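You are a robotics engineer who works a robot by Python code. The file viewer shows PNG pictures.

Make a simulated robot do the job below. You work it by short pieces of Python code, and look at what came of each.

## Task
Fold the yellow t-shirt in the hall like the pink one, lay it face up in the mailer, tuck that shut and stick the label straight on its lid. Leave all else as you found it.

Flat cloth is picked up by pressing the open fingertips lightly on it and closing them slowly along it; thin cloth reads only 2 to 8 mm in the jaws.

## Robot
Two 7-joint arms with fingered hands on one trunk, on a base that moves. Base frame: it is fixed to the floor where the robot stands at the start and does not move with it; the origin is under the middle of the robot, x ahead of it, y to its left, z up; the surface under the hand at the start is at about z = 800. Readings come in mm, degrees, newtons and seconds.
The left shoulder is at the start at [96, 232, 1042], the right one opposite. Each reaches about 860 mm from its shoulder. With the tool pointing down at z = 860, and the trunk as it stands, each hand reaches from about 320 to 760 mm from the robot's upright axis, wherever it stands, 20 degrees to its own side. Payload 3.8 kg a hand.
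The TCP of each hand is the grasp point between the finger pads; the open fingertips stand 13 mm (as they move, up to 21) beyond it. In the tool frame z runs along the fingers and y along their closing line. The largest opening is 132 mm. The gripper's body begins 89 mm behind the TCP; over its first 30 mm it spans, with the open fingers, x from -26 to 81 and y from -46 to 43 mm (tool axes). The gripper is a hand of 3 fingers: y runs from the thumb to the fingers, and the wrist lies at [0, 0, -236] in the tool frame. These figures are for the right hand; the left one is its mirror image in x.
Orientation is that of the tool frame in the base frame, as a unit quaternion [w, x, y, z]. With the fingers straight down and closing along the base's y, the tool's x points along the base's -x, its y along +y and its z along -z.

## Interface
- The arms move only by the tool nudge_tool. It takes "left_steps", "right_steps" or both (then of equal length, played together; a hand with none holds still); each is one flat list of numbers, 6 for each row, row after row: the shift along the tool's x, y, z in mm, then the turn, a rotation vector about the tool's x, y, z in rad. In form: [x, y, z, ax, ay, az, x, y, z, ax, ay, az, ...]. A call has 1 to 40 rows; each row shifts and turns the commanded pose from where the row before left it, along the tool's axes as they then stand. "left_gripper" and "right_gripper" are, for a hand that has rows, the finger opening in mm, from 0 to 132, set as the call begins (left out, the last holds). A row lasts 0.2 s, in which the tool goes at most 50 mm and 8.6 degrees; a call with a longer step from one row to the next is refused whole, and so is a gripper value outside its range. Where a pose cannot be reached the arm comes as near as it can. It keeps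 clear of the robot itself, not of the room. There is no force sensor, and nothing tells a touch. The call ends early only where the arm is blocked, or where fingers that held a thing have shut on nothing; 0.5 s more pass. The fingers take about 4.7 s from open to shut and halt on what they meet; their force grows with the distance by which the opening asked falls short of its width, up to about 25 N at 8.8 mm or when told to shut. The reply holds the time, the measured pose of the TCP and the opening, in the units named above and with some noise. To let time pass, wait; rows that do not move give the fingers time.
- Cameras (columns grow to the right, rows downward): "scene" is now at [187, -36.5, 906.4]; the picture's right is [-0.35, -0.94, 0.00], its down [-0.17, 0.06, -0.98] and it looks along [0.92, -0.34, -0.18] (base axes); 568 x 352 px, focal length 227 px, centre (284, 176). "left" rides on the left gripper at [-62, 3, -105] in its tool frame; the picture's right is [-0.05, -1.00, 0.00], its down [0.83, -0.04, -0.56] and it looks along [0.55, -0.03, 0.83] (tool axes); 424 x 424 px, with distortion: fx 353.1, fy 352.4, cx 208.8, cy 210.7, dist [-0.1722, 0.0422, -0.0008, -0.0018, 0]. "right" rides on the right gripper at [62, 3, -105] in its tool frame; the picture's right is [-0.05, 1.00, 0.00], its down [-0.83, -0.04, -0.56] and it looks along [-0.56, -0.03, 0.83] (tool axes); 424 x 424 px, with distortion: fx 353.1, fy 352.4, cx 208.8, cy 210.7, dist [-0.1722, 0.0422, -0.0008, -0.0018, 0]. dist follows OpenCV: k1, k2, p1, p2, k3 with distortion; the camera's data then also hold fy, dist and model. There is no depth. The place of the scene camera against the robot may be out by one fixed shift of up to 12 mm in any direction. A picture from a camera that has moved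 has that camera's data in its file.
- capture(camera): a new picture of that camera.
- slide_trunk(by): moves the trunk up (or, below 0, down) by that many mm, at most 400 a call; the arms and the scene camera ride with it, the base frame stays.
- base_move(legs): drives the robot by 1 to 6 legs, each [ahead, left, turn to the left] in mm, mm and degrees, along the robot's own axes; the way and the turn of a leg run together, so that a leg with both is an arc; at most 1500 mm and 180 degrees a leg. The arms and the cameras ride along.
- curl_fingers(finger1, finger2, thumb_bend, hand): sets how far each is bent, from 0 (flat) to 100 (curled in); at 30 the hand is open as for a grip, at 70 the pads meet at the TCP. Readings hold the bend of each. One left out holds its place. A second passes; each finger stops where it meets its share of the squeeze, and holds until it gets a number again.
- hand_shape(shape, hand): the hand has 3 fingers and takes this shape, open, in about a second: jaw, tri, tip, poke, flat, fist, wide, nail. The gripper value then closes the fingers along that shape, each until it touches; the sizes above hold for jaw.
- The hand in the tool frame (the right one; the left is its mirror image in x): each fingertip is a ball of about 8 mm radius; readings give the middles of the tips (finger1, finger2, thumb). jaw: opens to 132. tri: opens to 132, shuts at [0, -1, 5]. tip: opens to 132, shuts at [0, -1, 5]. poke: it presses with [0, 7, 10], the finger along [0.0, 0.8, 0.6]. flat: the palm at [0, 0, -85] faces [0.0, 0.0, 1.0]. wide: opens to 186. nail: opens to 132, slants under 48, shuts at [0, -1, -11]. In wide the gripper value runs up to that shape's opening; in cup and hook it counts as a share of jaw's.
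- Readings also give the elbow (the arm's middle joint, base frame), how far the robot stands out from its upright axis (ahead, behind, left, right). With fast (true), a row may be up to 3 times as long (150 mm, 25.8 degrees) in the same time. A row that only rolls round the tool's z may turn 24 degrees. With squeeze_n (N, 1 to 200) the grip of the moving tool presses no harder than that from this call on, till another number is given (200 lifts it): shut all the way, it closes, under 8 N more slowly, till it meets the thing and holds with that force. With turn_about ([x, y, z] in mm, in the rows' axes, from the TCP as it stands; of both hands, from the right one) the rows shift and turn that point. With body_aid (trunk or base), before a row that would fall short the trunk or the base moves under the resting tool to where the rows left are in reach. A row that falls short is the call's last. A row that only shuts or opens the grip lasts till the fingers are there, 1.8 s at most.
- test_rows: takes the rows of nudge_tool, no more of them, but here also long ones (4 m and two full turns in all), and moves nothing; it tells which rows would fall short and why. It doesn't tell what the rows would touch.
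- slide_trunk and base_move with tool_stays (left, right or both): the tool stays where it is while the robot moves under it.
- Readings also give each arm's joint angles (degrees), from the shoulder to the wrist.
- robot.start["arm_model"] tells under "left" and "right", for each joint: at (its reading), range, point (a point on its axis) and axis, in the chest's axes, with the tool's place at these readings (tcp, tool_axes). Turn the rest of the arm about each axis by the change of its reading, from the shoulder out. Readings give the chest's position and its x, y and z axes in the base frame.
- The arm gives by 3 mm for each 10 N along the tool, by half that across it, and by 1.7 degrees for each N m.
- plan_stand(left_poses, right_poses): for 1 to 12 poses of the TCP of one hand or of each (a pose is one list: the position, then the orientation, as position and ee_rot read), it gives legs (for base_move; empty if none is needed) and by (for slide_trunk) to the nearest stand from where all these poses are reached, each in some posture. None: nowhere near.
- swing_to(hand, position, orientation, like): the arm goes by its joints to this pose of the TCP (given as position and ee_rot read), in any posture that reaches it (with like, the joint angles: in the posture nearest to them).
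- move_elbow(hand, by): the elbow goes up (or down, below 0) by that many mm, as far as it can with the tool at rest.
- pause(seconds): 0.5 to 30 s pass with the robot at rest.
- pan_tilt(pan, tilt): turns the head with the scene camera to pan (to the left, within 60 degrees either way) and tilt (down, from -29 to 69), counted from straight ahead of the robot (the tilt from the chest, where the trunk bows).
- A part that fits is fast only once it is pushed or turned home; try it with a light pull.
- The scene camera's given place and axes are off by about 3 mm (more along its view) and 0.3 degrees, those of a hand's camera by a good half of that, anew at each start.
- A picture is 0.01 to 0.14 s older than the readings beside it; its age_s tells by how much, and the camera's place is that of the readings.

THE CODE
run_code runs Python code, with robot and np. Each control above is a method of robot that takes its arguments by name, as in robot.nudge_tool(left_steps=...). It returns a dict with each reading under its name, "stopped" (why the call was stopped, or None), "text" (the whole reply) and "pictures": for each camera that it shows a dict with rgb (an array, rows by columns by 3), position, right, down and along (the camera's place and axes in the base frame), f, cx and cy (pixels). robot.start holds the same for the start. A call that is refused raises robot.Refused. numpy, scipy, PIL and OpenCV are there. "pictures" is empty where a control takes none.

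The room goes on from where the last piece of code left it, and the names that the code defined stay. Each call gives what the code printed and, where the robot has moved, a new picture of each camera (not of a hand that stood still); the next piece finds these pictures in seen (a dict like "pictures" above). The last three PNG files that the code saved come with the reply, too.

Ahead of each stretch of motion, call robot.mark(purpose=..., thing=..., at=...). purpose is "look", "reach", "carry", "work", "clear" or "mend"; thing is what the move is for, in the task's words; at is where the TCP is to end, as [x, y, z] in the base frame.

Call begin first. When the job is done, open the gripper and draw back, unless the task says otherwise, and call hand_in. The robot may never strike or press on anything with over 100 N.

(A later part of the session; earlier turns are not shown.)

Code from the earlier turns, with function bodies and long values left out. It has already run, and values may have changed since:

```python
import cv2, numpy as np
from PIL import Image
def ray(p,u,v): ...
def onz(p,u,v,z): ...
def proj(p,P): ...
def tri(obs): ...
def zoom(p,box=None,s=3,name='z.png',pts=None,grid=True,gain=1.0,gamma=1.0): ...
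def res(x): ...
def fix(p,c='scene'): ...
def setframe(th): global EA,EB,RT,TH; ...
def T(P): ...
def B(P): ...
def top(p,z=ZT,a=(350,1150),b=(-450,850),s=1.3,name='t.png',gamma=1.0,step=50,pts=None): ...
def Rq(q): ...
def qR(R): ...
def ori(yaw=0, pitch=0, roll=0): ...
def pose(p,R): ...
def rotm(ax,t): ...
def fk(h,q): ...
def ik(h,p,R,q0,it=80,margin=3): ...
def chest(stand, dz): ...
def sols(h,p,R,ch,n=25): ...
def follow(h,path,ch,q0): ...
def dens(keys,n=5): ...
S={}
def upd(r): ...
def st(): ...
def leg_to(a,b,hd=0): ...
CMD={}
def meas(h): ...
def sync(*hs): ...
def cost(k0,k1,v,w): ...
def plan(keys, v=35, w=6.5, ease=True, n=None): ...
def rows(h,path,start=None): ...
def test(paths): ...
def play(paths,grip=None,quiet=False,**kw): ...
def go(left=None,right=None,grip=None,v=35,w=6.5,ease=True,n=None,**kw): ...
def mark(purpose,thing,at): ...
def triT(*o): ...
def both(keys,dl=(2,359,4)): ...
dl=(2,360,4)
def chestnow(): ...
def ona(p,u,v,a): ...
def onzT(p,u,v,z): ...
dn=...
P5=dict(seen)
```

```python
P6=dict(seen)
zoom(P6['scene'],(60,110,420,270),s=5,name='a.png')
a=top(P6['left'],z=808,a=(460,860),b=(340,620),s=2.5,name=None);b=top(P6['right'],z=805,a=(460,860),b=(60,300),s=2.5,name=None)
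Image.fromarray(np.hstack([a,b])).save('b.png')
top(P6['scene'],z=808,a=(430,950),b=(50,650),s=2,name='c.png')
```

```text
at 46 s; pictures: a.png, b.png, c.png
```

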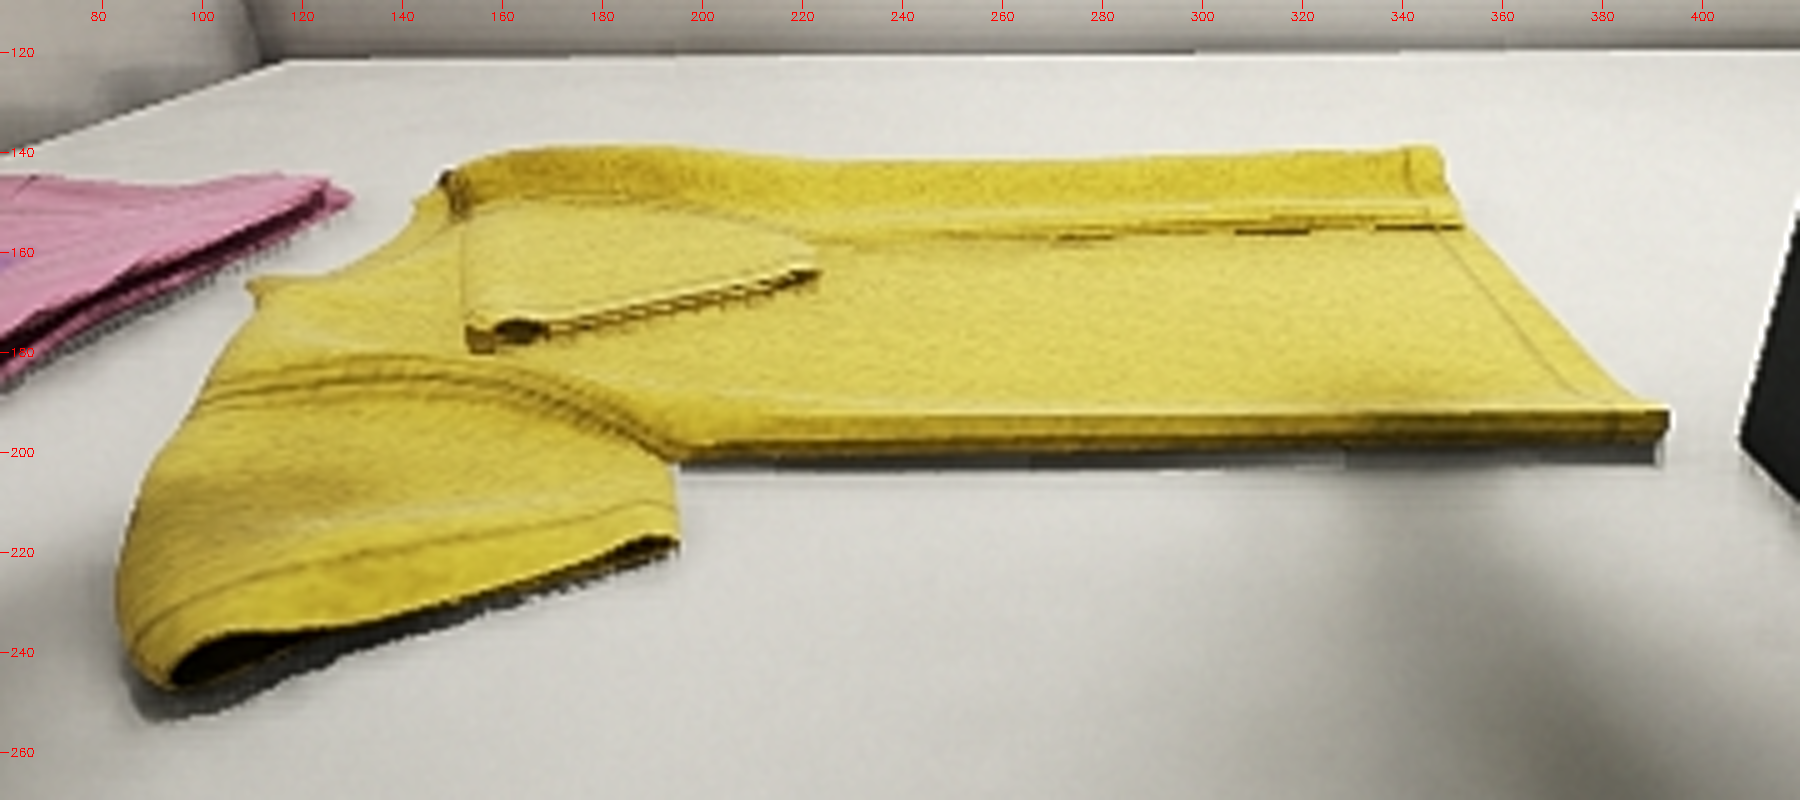

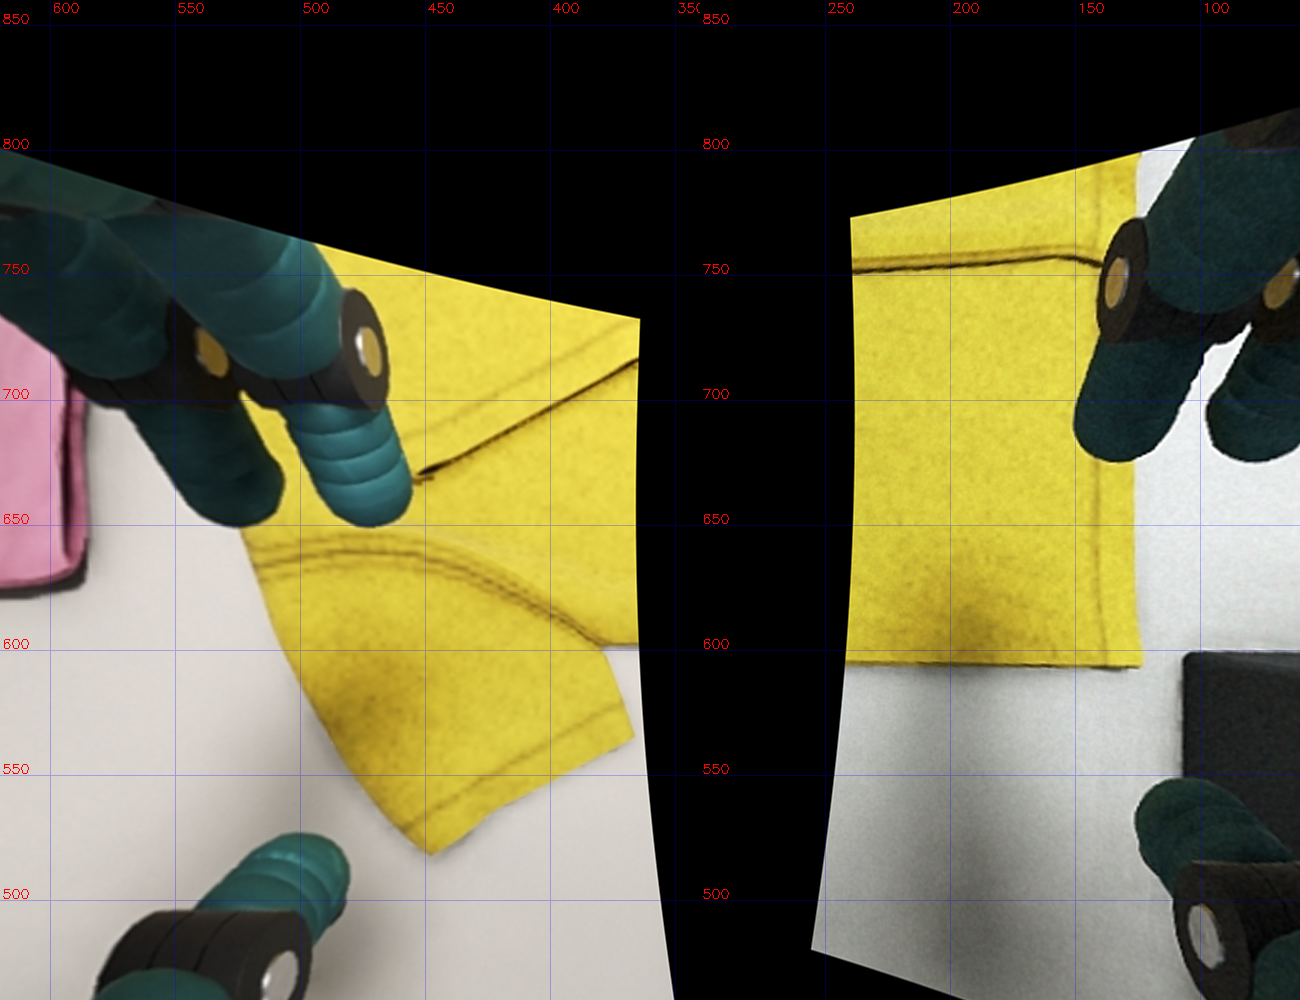

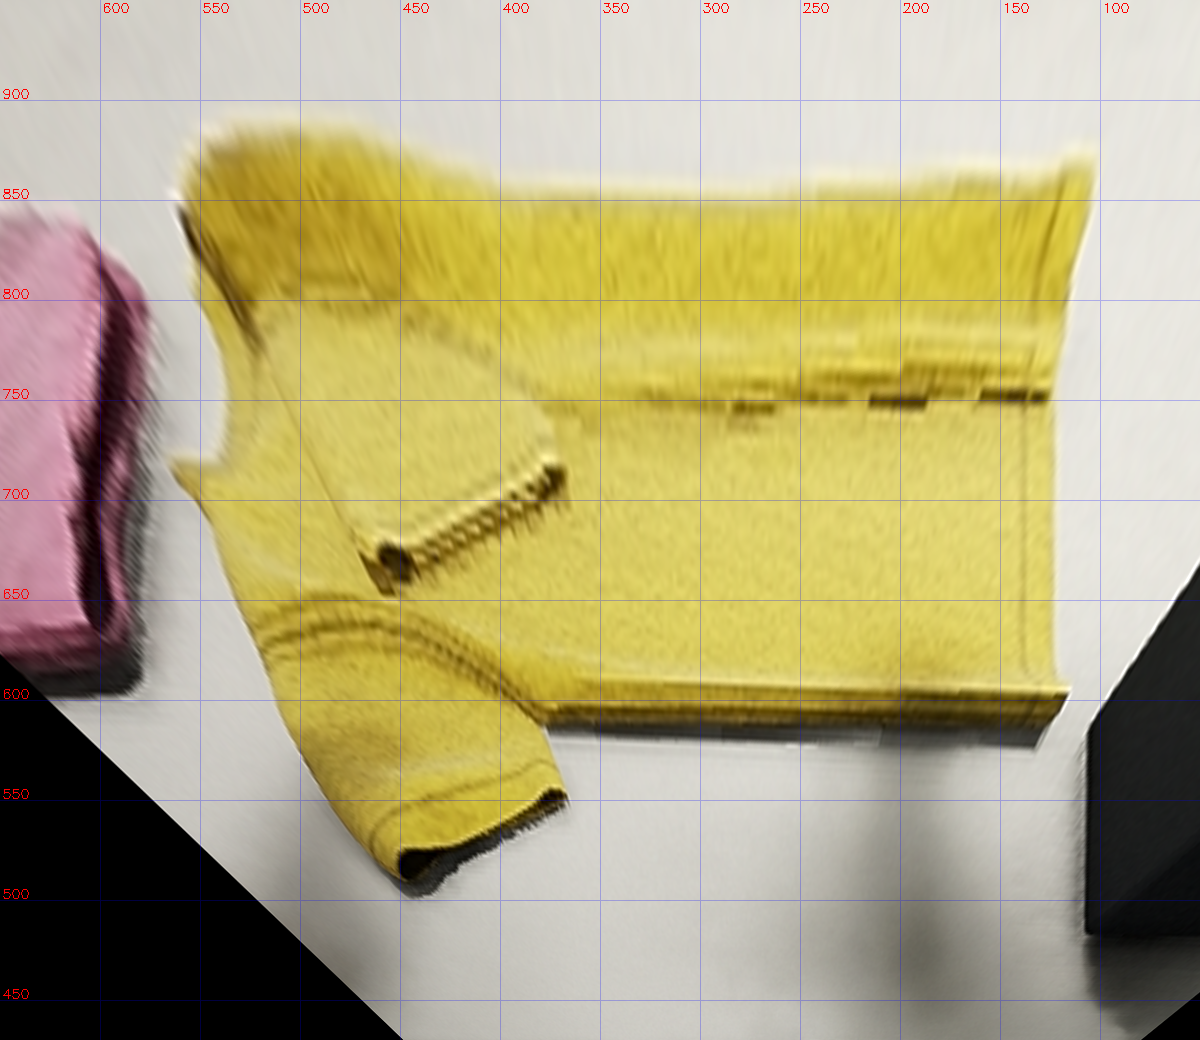

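```python
mark('reach','yellow t-shirt',[536,428,816])
pa=plan({'left':[([540,427,870],ori(pitch=3)),([536,428,826],ori(pitch=3)),([536,428,816],ori(pitch=3))],'right':[([600,155,866],ori(pitch=3)),([598,150,822],ori(pitch=3)),([598,150,812],ori(pitch=3))]},v=[32,20,6])
r=play(pa,grip={'left':36,'right':36})
```

```text
left [535.6 428.6 817. ] z [0.05, 0.01, -1.0] y [1.0, -0.0, 0.05] w 36.3 elb [ 476.2  715.3 1117. ] q [100.6, 65.7, -82.3, 129.3, -99.0, 78.3, -93.3]
right [598.4 149.7 812.5] z [0.05, -0.0, -1.0] y [1.0, -0.0, 0.05] w 37.0 elb [ 503.3 -124.5 1128. ] q [105.8, 60.8, -87.4, 115.5, -94.9, 74.4, -100.3]
base [145.3 275.9] 0.6 trunk [-401.0, 80.0] t 48.2 stopped None
left err [-0.4  0.6  1. ] 0.4 tips [[-12.6, 25.6, 4.3], [11.7, 26.3, 5.1], [0.1, -27.2, 4.3]]
right err [ 0.4 -0.3  0.5] 0.4 tips [[11.5, 26.7, 4.6], [-12.4, 26.6, 4.7], [0.0, -26.7, 3.7]]
at 48 s; pictures: scene, right, left
```

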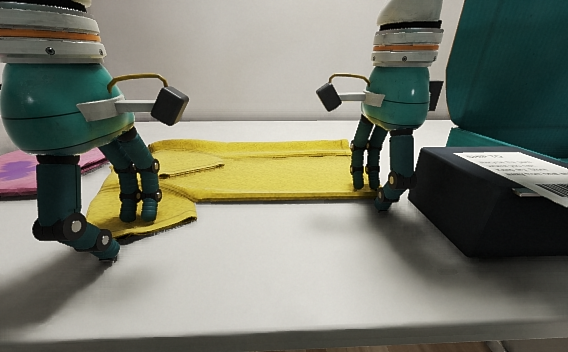

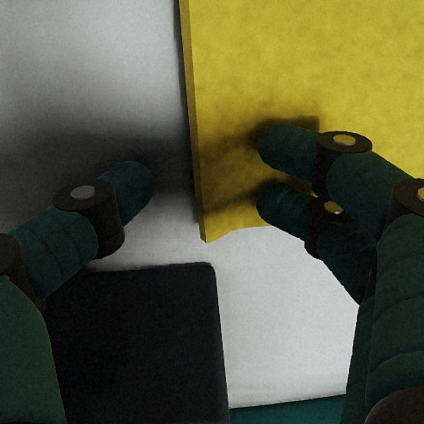

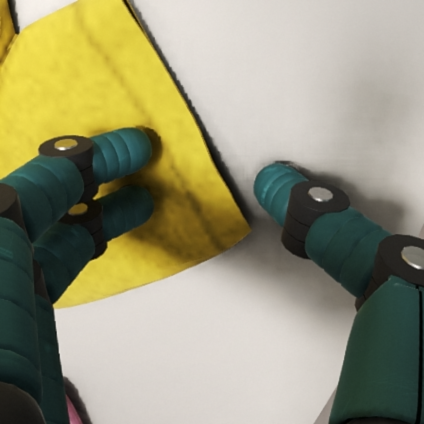

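```python
mark('work','yellow t-shirt',[552,428,816])
def lin(h,p1,R1,n,hold=0):
    p0,R0=CMD[h];o=dens([(p0,R0),(np.array(p1,float),R1)],n);return o+[o[-1]]*hold
r=play({'left':lin('left',[552,428,816.5],ori(pitch=3),6,3),'right':lin('right',[614,150,812.5],ori(pitch=3),6,3)},grip={'left':0,'right':0})
```

```text
left [552.  429.  818.1] z [0.05, 0.0, -1.0] y [1.0, -0.0, 0.05] w 0.0 elb [ 477.2  713.5 1117. ] q [100.8, 65.3, -81.9, 126.2, -98.2, 78.2, -96.0]
right [615.7 150.1 813.2] z [0.05, -0.0, -1.0] y [1.0, -0.0, 0.05] w 0.0 elb [ 505.4 -121.3 1126.9] q [105.8, 60.0, -87.0, 112.1, -94.4, 74.4, -103.2]
base [145.3 275.9] 0.6 trunk [-401.0, 80.0] t 50.5 stopped None
left err [0.  1.  1.6] 0.2 tips [[-11.9, 4.2, 6.0], [12.5, 4.7, 6.2], [-0.1, -8.3, 6.2]]
right err [1.7 0.1 0.7] 0.1 tips [[11.7, 2.3, 5.3], [-12.4, 4.2, 6.2], [-0.2, -6.6, 6.0]]
at 51 s; pictures: scene, right, left
```

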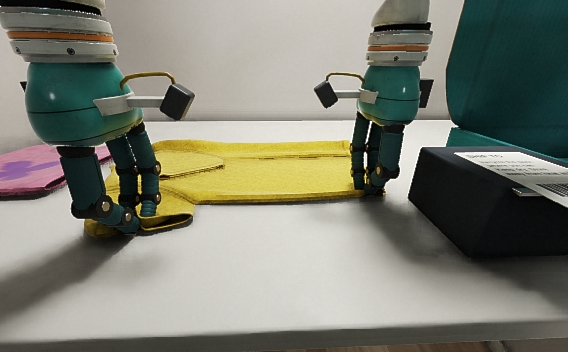

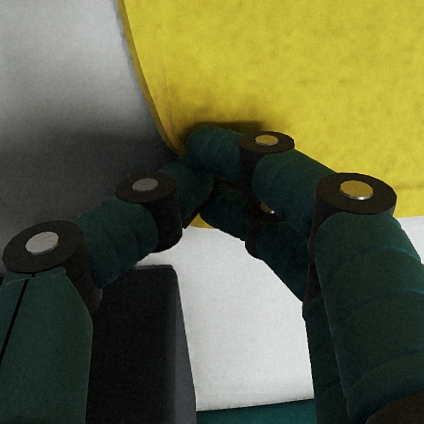

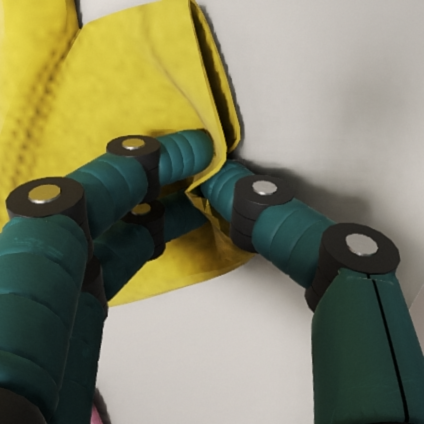

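```python
zoom(seen['right'],(120,100,300,260),s=6,name='a.png',gamma=0.55)
zoom(seen['scene'],(310,140,420,220),s=9,name='b.png',gamma=0.7)
zoom(seen['left'],(130,90,300,290),s=5,name='c.png',gamma=0.7)
```

```text
at 51 s; pictures: a.png, b.png, c.png
```

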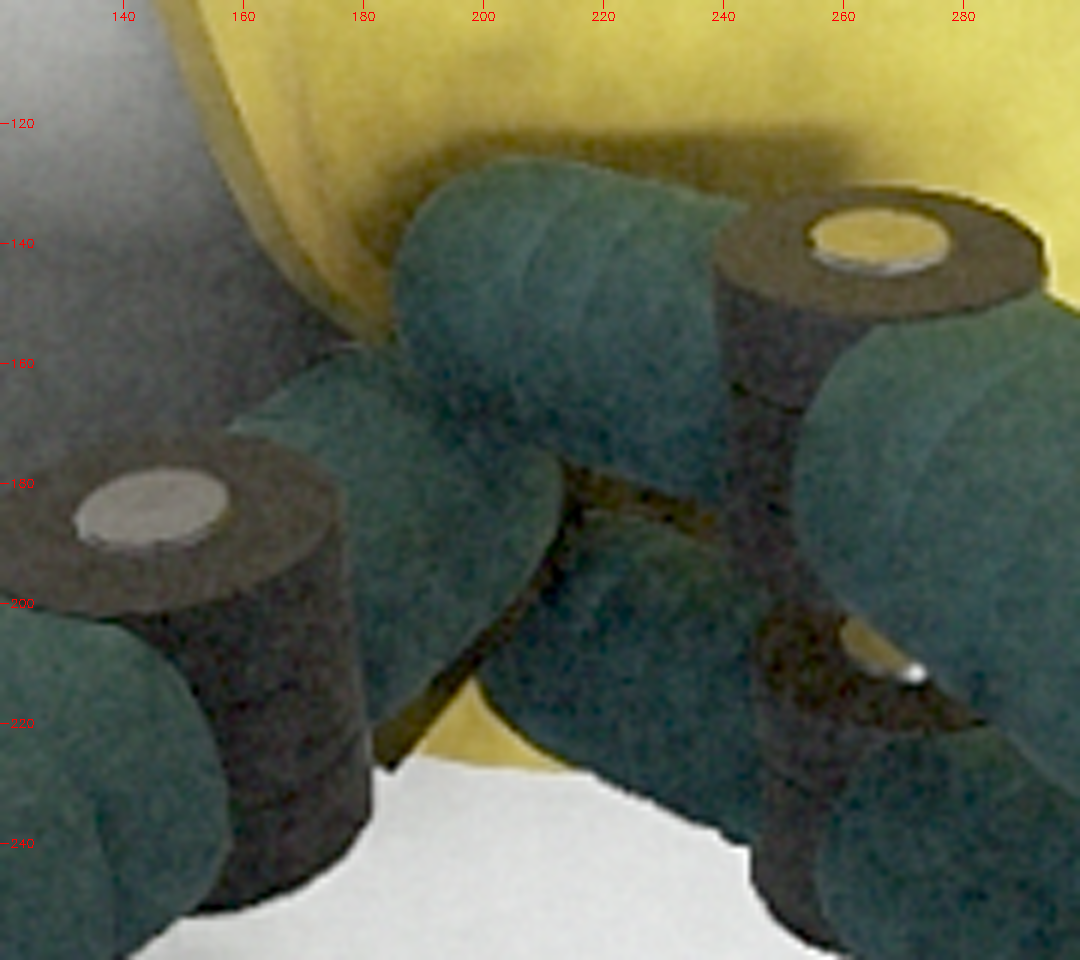

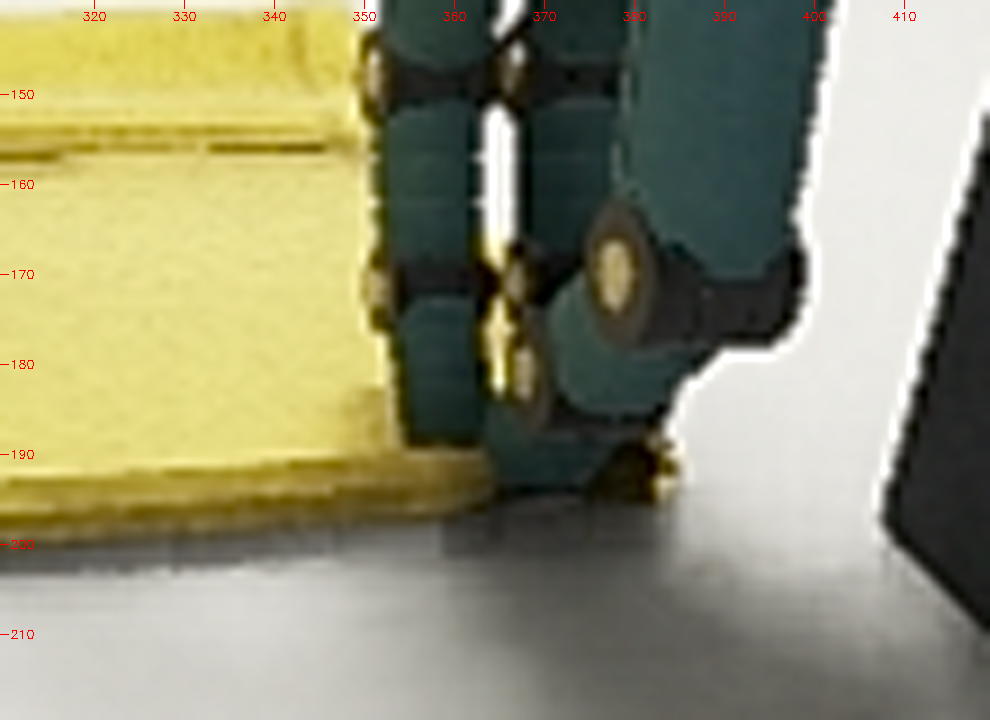

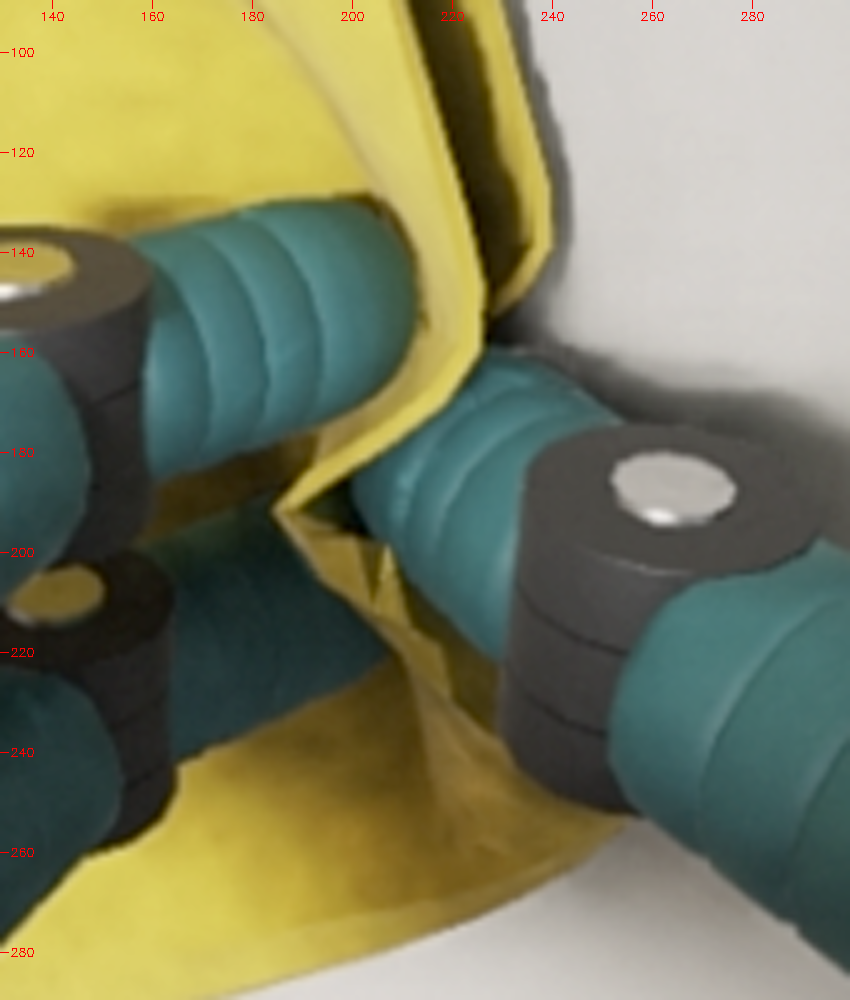

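```python
mark('work','yellow t-shirt',[590,427,900])
r=go(left=[([558,428,852],ori(pitch=3)),([590,427,900],ori(pitch=2))],right=[([616,150,829],ori(pitch=3)),([627,150,847],ori(pitch=2))],v=20)
```

```text
left [590.8 427.6 898.4] z [0.04, 0.0, -1.0] y [1.0, -0.0, 0.04] w 0.0 elb [ 478.9  706.6 1153.2] q [108.3, 66.1, -75.6, 118.0, -85.5, 85.5, -104.5]
right [627.9 150.4 845.4] z [0.03, -0.0, -1.0] y [1.0, -0.0, 0.03] w 0.0 elb [ 505.6 -119.2 1140.9] q [108.5, 60.4, -84.6, 109.1, -89.1, 77.8, -106.7]
base [145.3 275.9] 0.6 trunk [-401.0, 80.0] t 52.6 stopped None
left err [ 0.8  0.6 -1.6] 0.2 tips [[-11.9, 4.4, 4.8], [12.3, 1.1, 5.2], [-0.1, -5.5, 3.8]]
right err [ 0.9  0.4 -1.6] 0.3 tips [[11.5, 1.0, 5.1], [-12.4, 4.2, 6.2], [-0.3, -5.5, 5.5]]
at 53 s; pictures: scene, right, left
```

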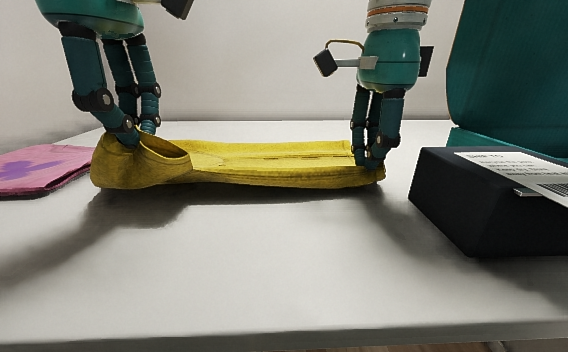

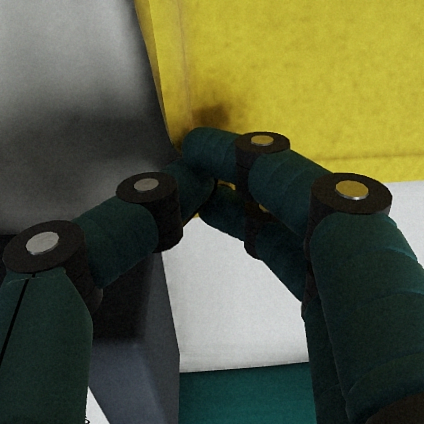

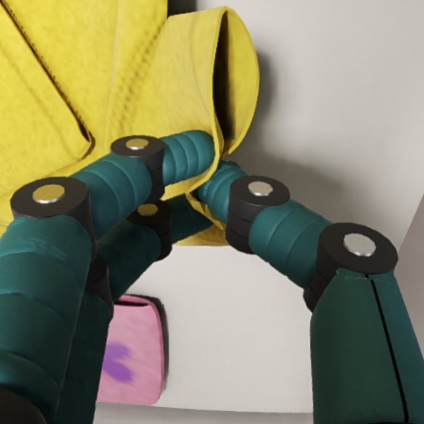

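```python
mark('work','yellow t-shirt',[770,426,836])
r=go(left=[([665,426,928],ori(pitch=0)),([738,426,893],ori(pitch=-4)),([770,426,836],ori(pitch=-5))],right=[([657,150,858],ori(pitch=-5)),([684,150,846],ori(pitch=-12)),([698,150,826],ori(pitch=-15))],v=20)
```

```text
left [770.5 426.6 833.9] z [-0.09, 0.01, -1.0] y [1.0, 0.0, -0.09] w 0.0 elb [ 539.1  583.3 1100. ] q [106.7, 39.9, -79.3, 55.5, -84.3, 88.1, -142.1]
right [699.1 149.6 824.4] z [-0.26, -0.0, -0.97] y [0.97, -0.0, -0.26] w 0.0 elb [ 539.5  -44.6 1103.9] q [106.3, 44.6, -83.5, 68.3, -74.8, 90.1, -133.8]
base [145.3 275.9] 0.6 trunk [-401.0, 80.0] t 56.0 stopped None
left err [ 0.5  0.6 -2.1] 0.6 tips [[-11.9, 4.4, 4.8], [12.3, 1.1, 5.2], [-0.1, -5.5, 3.8]]
right err [ 1.1 -0.4 -1.6] 0.2 tips [[11.5, 1.0, 5.1], [-12.4, 4.2, 6.2], [0.4, -6.2, 4.1]]
at 56 s; pictures: scene, right, left
```

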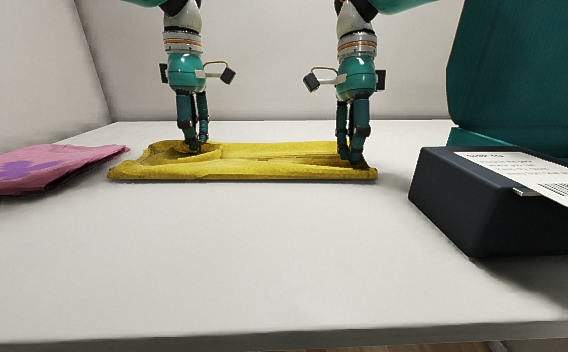

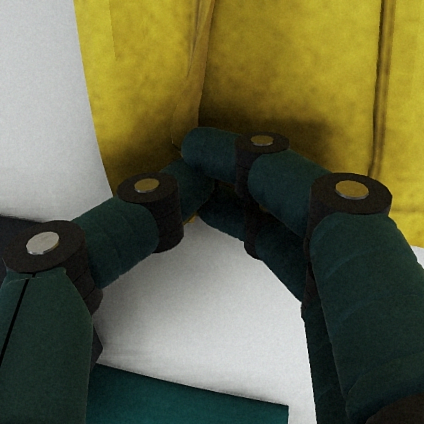

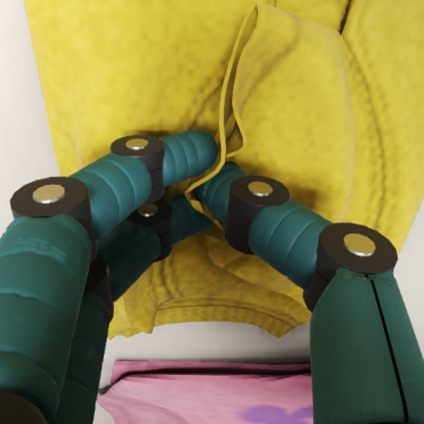

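```python
P7=dict(seen)
zoom(P7['scene'],(90,110,400,200),s=6,name='a.png')
a=top(P7['left'],z=813,a=(620,880),b=(340,600),s=3,name=None,step=20);b=top(P7['right'],z=809,a=(620,880),b=(80,260),s=3,name=None,step=20)
Image.fromarray(np.hstack([a,b])).save('b.png')
top(P7['scene'],z=806,a=(600,950),b=(50,650),s=2,name='c.png')
```

```text
at 56 s; pictures: a.png, b.png, c.png
```

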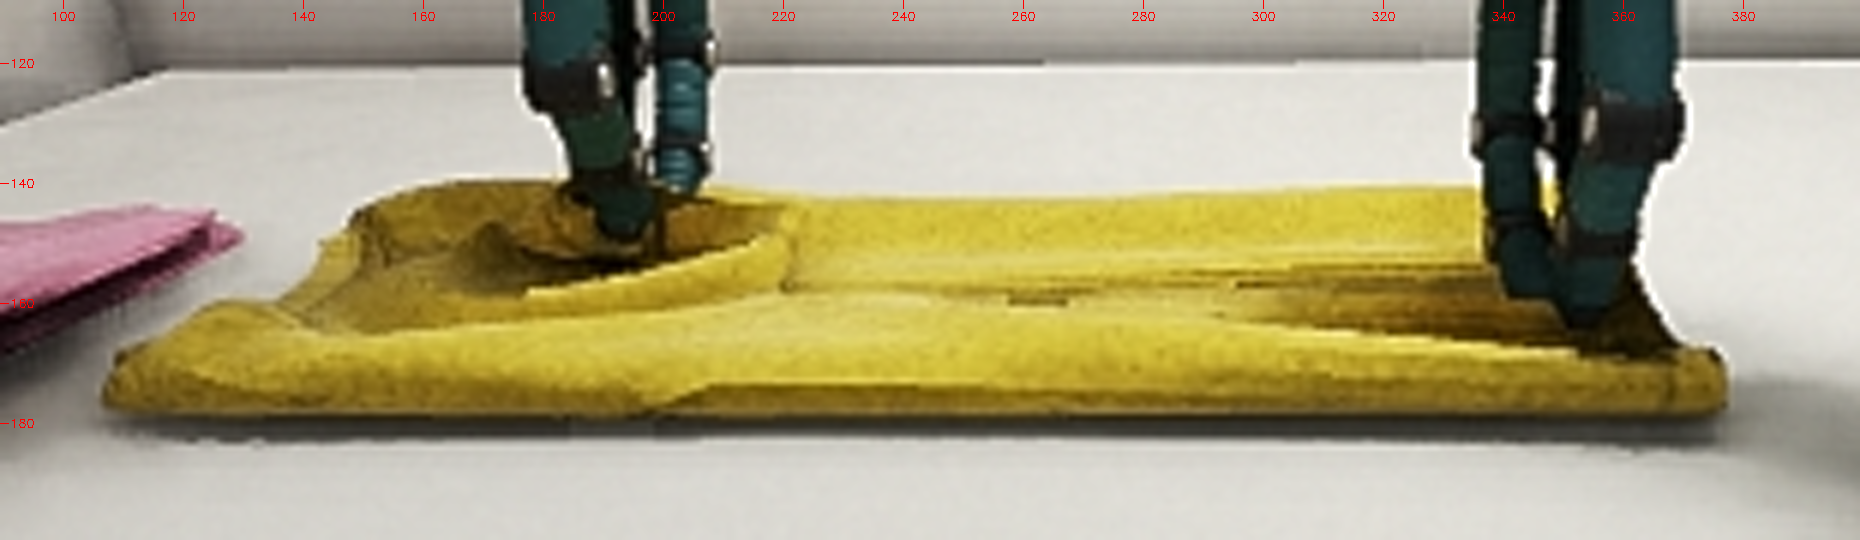

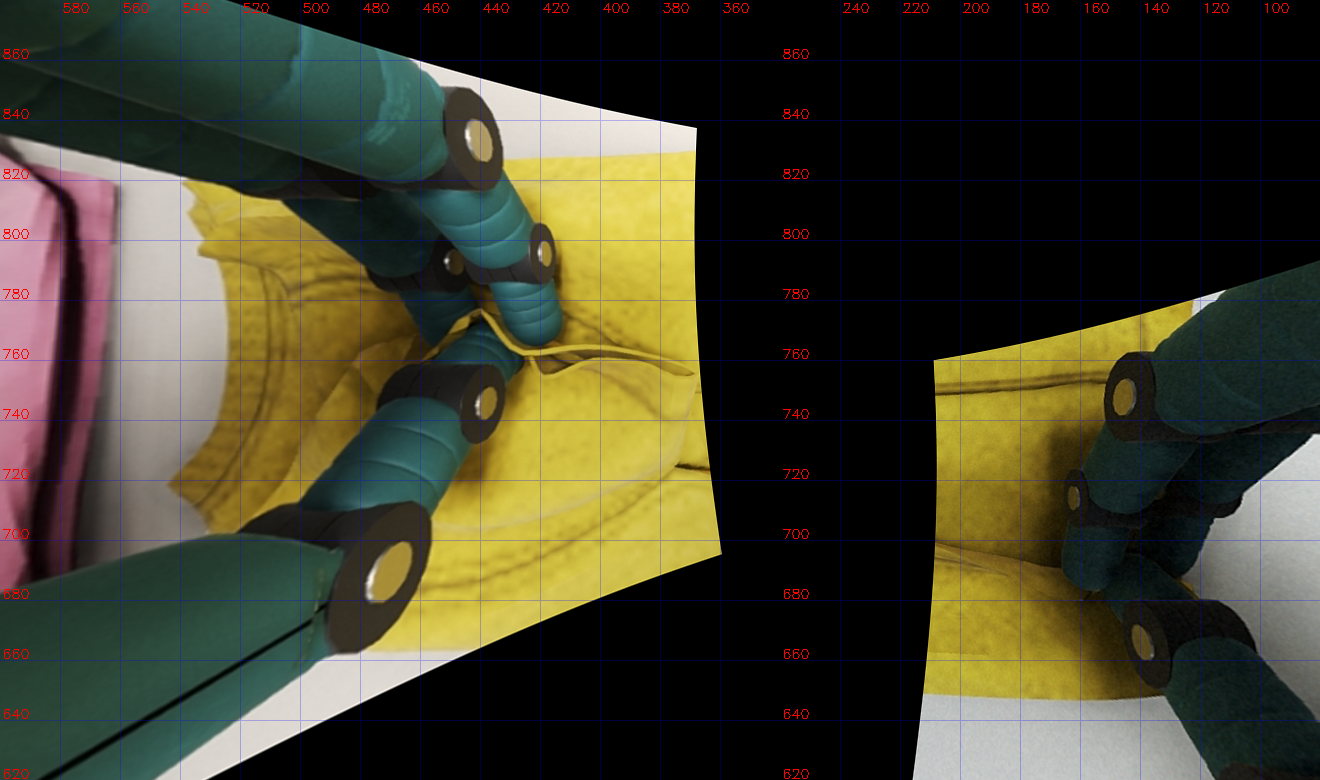

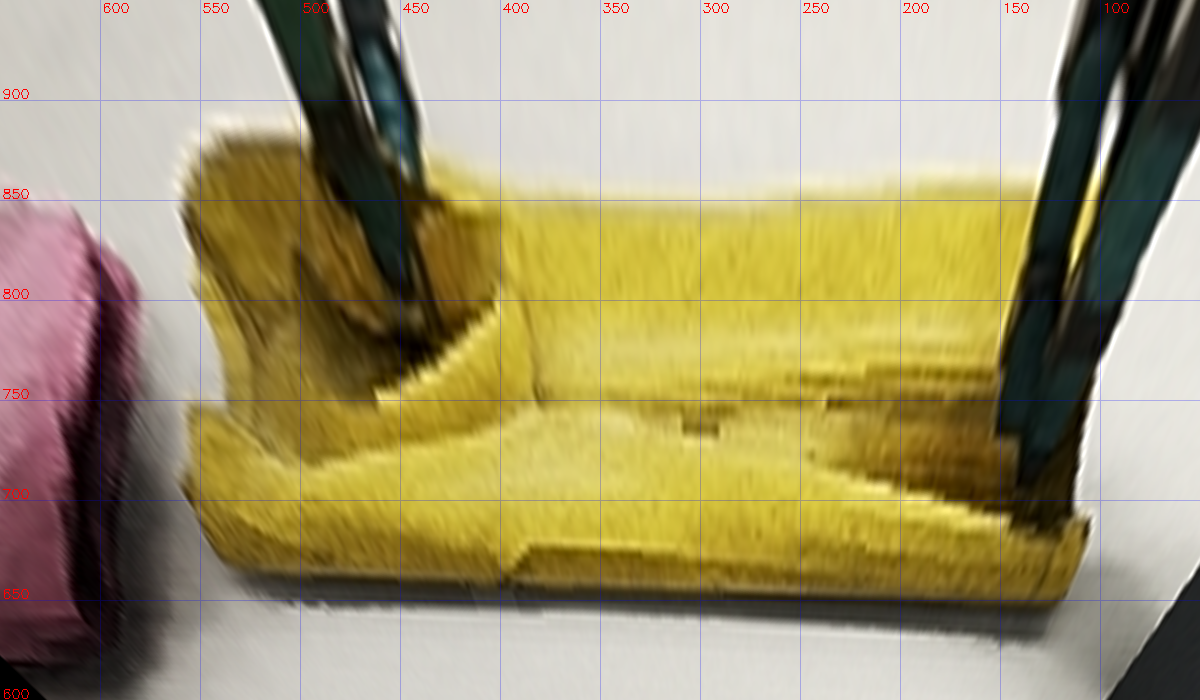

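```python
mark('work','yellow t-shirt',[713,150,822])
r=go(left=[([772,426,833],ori(pitch=-5))],right=[([713,150,822],ori(pitch=-15))],n=3,quiet=True)
mark('clear','yellow t-shirt',[745,150,900])
r=go(left=[([798,426,834],ori(pitch=0))],right=[([743,150,823],ori(pitch=-8))],n=7,ease=False,grip={'left':45,'right':45},quiet=True)
r=go(left=[([796,424,880],ori(pitch=3)),([760,370,990],ori(pitch=0))],right=[([743,152,870],ori(pitch=-4)),([740,165,960],ori(pitch=0))],grip={'left':70,'right':70})
```

```text
left [760.1 370.6 988.2] z [-0.0, 0.01, -1.0] y [1.0, 0.0, -0.0] w 68.8 elb [ 535.6  561.  1179.1] q [120.6, 40.0, -75.1, 59.6, -81.5, 98.2, -133.7]
right [741.4 164.5 957.9] z [-0.01, -0.01, -1.0] y [1.0, -0.0, -0.01] w 68.8 elb [ 531.9  -44.8 1180. ] q [119.4, 48.4, -81.0, 72.3, -77.8, 92.1, -129.3]
base [145.3 275.9] 0.6 trunk [-401.0, 80.0] t 60.6 stopped None
left err [ 0.1  0.6 -1.8] 0.3 tips [[-11.7, 42.7, 4.5], [11.9, 43.1, 5.4], [-0.3, -44.1, 3.8]]
right err [ 1.4 -0.5 -2.1] 0.6 tips [[11.9, 42.1, 5.4], [-11.9, 42.8, 4.7], [0.8, -44.3, 4.2]]
at 61 s; pictures: scene, right, left
```

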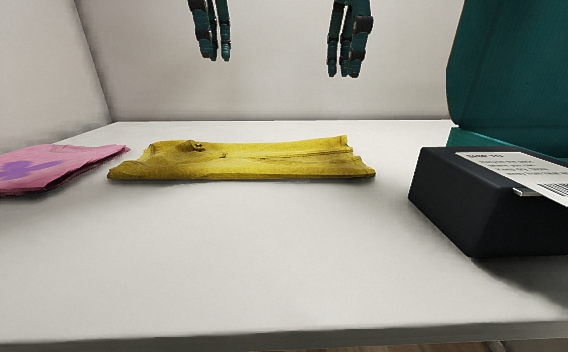

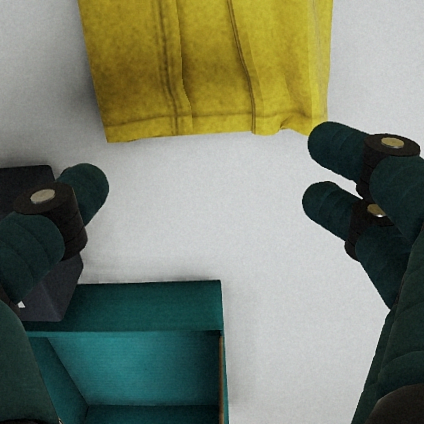

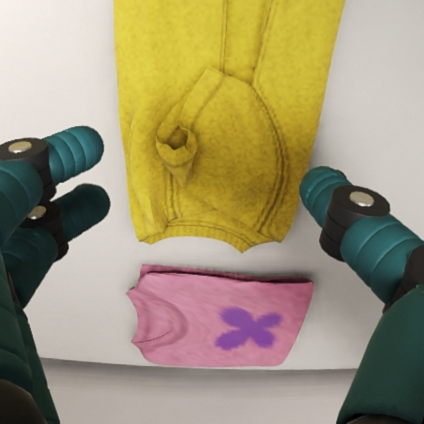

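```python
P8=dict(seen)
zoom(P8['scene'],(90,110,400,200),s=6,name='a.png')
a=top(P8['left'],z=813,a=(620,880),b=(300,600),s=3,name=None,step=20);b=top(P8['right'],z=809,a=(620,880),b=(80,260),s=3,name=None,step=20)
Image.fromarray(np.hstack([a,b])).save('b.png')
zoom(P8['left'],(100,30,340,280),s=4,name='c.png')
```

```text
at 61 s; pictures: a.png, b.png, c.png
```

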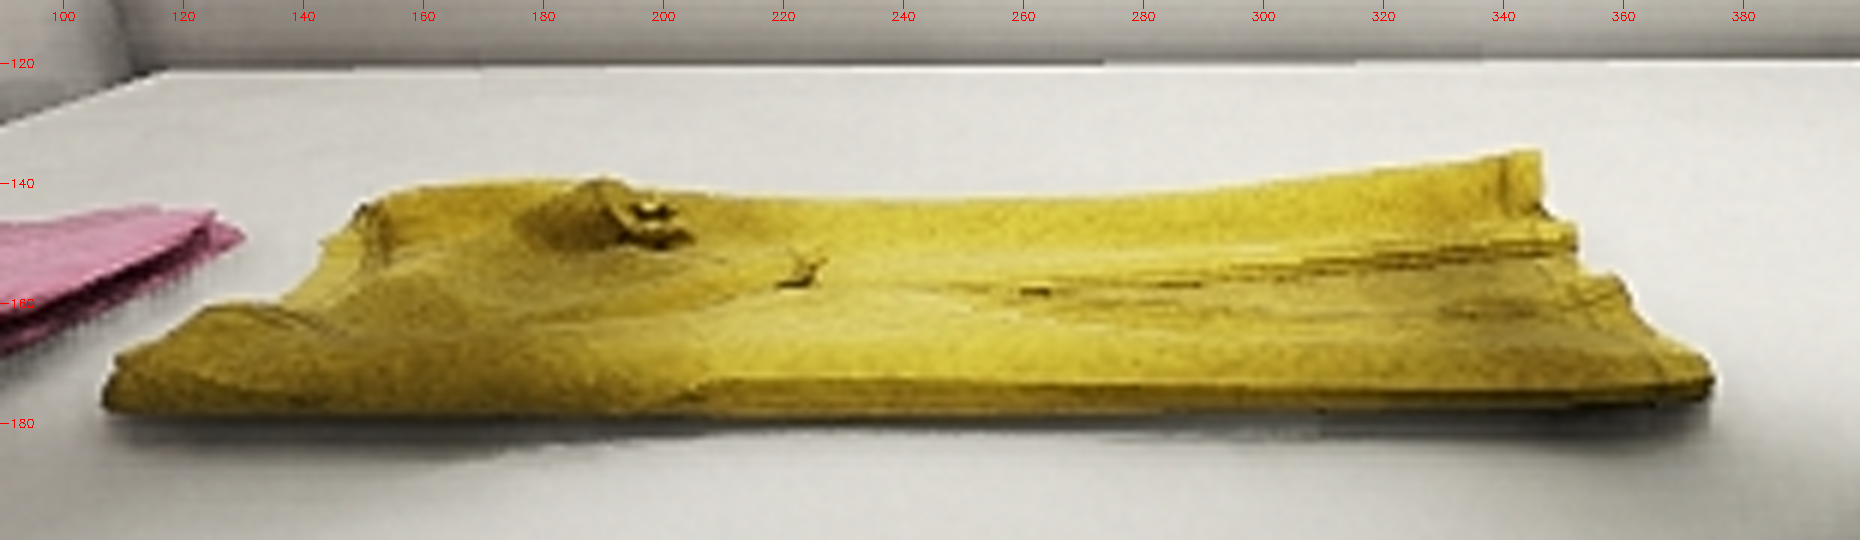

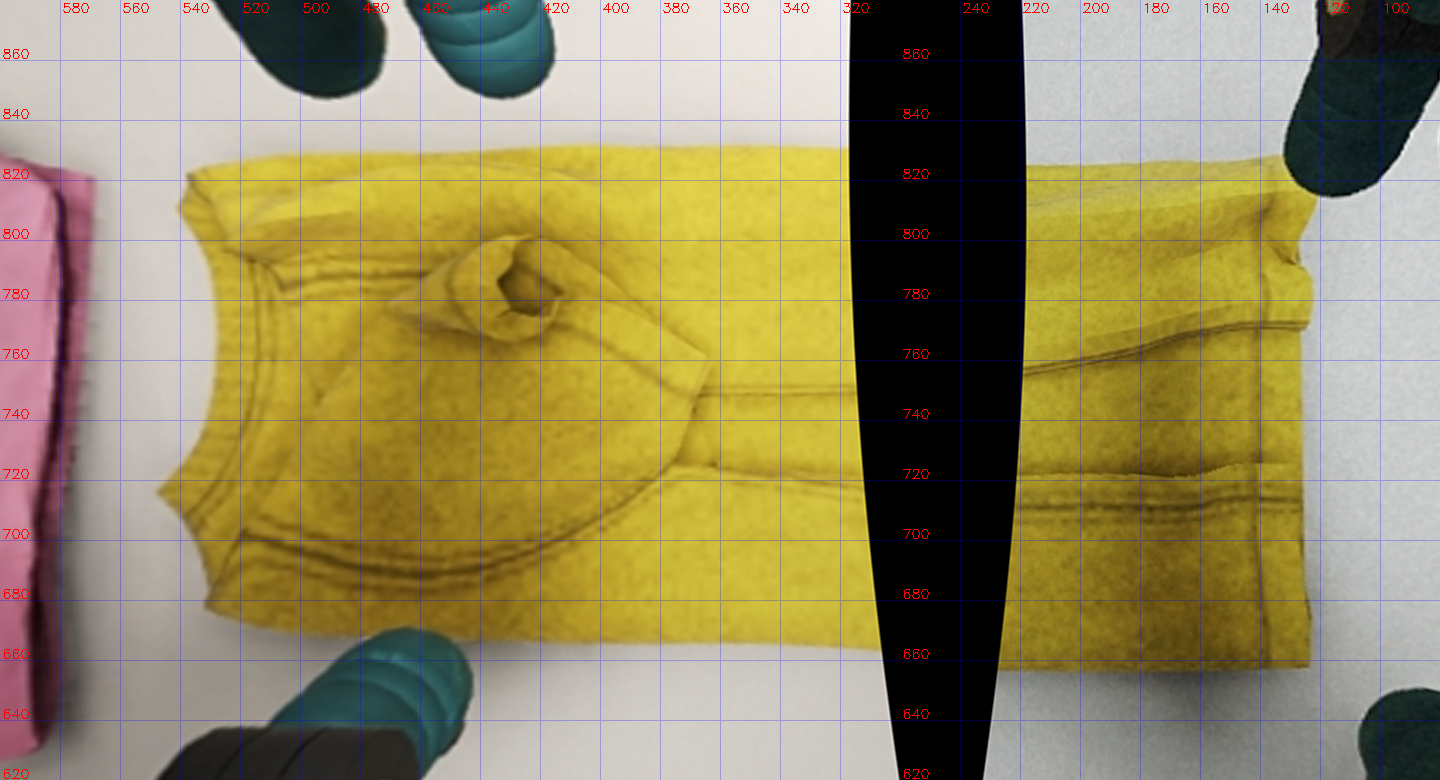

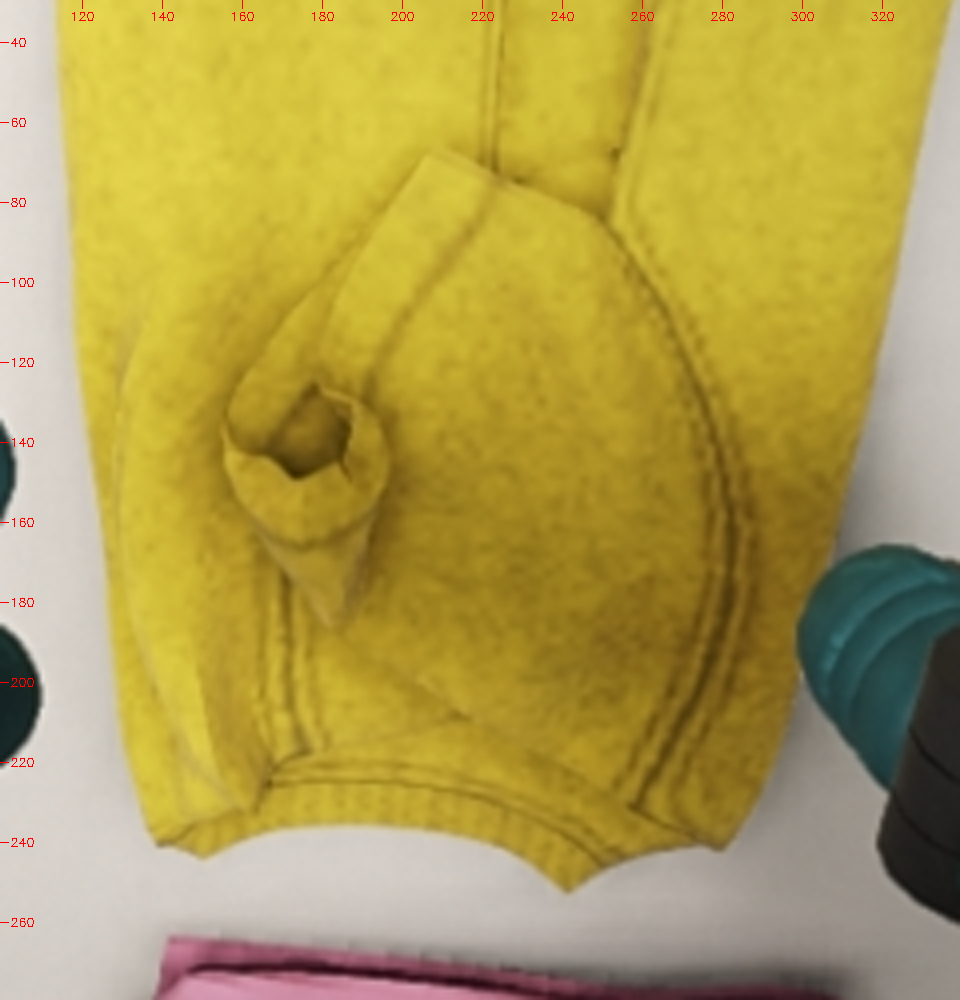

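```python
mark('reach','yellow t-shirt',[795,505,880])
pa=plan({'left':[([705,541,890],ori(yaw=75))],'right':[([520,60,1000],ori())]})
r=play(pa,grip={'left':4})
lg=leg_to(235,240);print(lg)
upd(robot.base_move(legs=[lg]));st();sync()
```

```text
left [705.8 541.7 888.7] z [-0.0, 0.0, -1.0] y [0.26, 0.97, 0.0] w 4.1 elb [ 468.5  720.6 1149.9] q [107.0, 69.0, -80.2, 88.7, -82.1, 84.6, -62.3]
right [521.8  60.4 998.5] z [-0.0, -0.0, -1.0] y [1.0, -0.0, -0.0] w 68.8 elb [ 398.1 -210.8 1217.1] q [121.3, 87.2, -74.6, 129.4, -66.5, 91.3, -109.3]
base [145.3 275.9] 0.6 trunk [-401.0, 80.0] t 63.9 stopped None
left err [ 0.8  0.7 -1.3] 0.3 tips [[-12.4, 9.2, 4.9], [12.4, 9.1, 4.3], [-0.2, -9.1, 3.8]]
right err [ 1.8  0.4 -1.5] 0.3 tips [[11.9, 42.1, 5.4], [-11.9, 42.8, 4.7], [0.8, -44.3, 4.2]]
[89.48625740361405, -36.40327898904155, -0.6000000000000014]
left [797.6 498.7 888.5] z [-0.0, 0.0, -1.0] y [0.27, 0.96, 0.0] w 4.4 elb [ 562.1  680.8 1149.9] q [107.0, 68.9, -80.2, 88.7, -82.1, 84.7, -62.4]
right [608.2  19.6 998.2] z [-0.01, -0.0, -1.0] y [1.0, -0.01, -0.01] w 68.8 elb [ 480.3 -249.2 1217.1] q [121.3, 87.2, -74.6, 129.3, -66.5, 91.4, -109.3]
base [234.7 239.4] -0.2 trunk [-402.0, 80.0] t 65.3 stopped None
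at 65 s; pictures: scene, right, left
```

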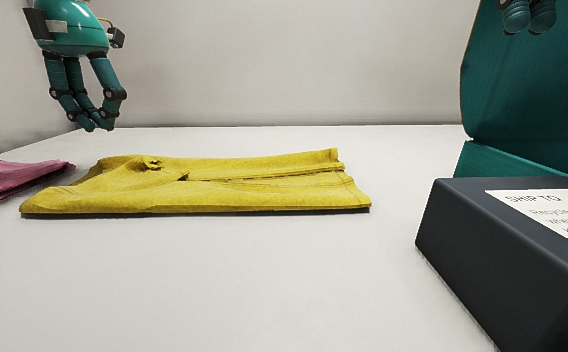

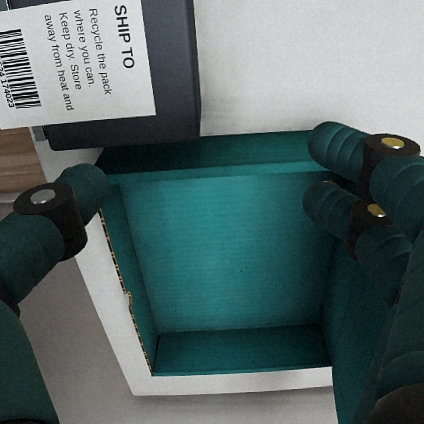

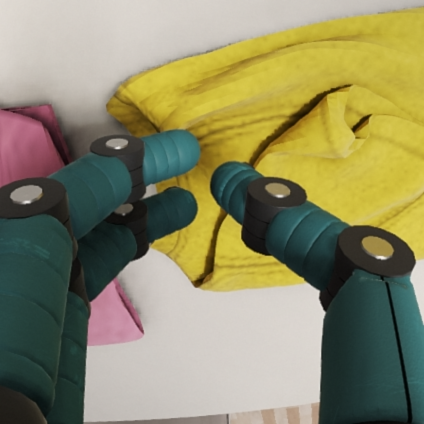

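```python
Rs=ori(yaw=0,roll=-12)@np.eye(3); Rs=rotm([1,0,0],np.radians(-12))@ori(yaw=75)
keys=[([790,503,848],Rs),([796,502,830],Rs),([822,490,829],Rs),([824,440,829],Rs),([823,300,828],Rs),([824,150,828],Rs),([826,118,832],Rs),([800,110,875],ori(yaw=85)),([748,130,885],ori(yaw=90))]
pa=plan({'left':keys},v=[25,15,14,18,28,28,20,25,25]);test(pa)
o=follow('left',pa['left'],chestnow(),S['left_joint angles'])
for q,e,pts in o[2::4]+o[-1:]: print(q,round(e,1),pts[3])
mark('work','yellow t-shirt',[824,130,828])
r=play(pa)
```

```text
every row is in reach
left fingertips at the last pose, as now bent (base frame): [[752.0, -174.0, 881.0], [730.0, -164.0, 881.0], [733.0, -188.0, 882.0]]
[ 97.7  73.6 -77.3  89.2 -75.8  73.  -69.6] 0.0 [ 539.7  708.4 1124.7]
[ 98.4  65.8 -78.   79.8 -76.5  73.2 -71.5] 0.1 [ 567.7  677.9 1109.9]
[101.8  56.4 -79.1  80.  -79.3  72.5 -61. ] 0.0 [ 598.1  632.  1105.6]
[106.2  41.4 -80.3  73.3 -81.5  72.3 -51.7] 0.0 [ 629.2  550.5 1099.9]
[110.4  23.1 -80.5  56.3 -81.5  73.2 -49.8] 0.1 [ 636.1  445.1 1093.9]
[118.5   7.7 -82.1  37.4 -80.7  82.6 -44. ] 0.2 [ 613.3  351.2 1116.2]
[120.7  18.3 -83.1  65.2 -80.7  84.6 -18. ] 0.0 [ 628.4  403.1 1144.5]
[120.7  18.3 -83.1  65.2 -80.7  84.6 -18. ] 0.0 [ 628.4  403.1 1144.5]
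left [747.4 130.4 885.3] z [0.01, 0.0, -1.0] y [-0.0, 1.0, 0.0] w 3.3 elb [ 627.9  404.  1145.1] q [120.8, 18.4, -83.3, 65.5, -80.8, 84.5, -17.6]
right [607.9  19.7 998.6] z [-0.01, -0.0, -1.0] y [1.0, -0.01, -0.01] w 68.8 elb [ 481.4 -249.5 1216.9] q [121.3, 87.2, -74.6, 129.3, -66.5, 91.4, -109.4]
base [235.  239.2] -0.2 trunk [-402.0, 80.0] t 71.2 stopped None
left err [-0.6  0.4  0.3] 0.4 tips [[-11.6, 9.7, 5.0], [11.5, 10.6, 4.6], [0.5, -10.4, 4.6]]
at 71 s; pictures: scene, left
```

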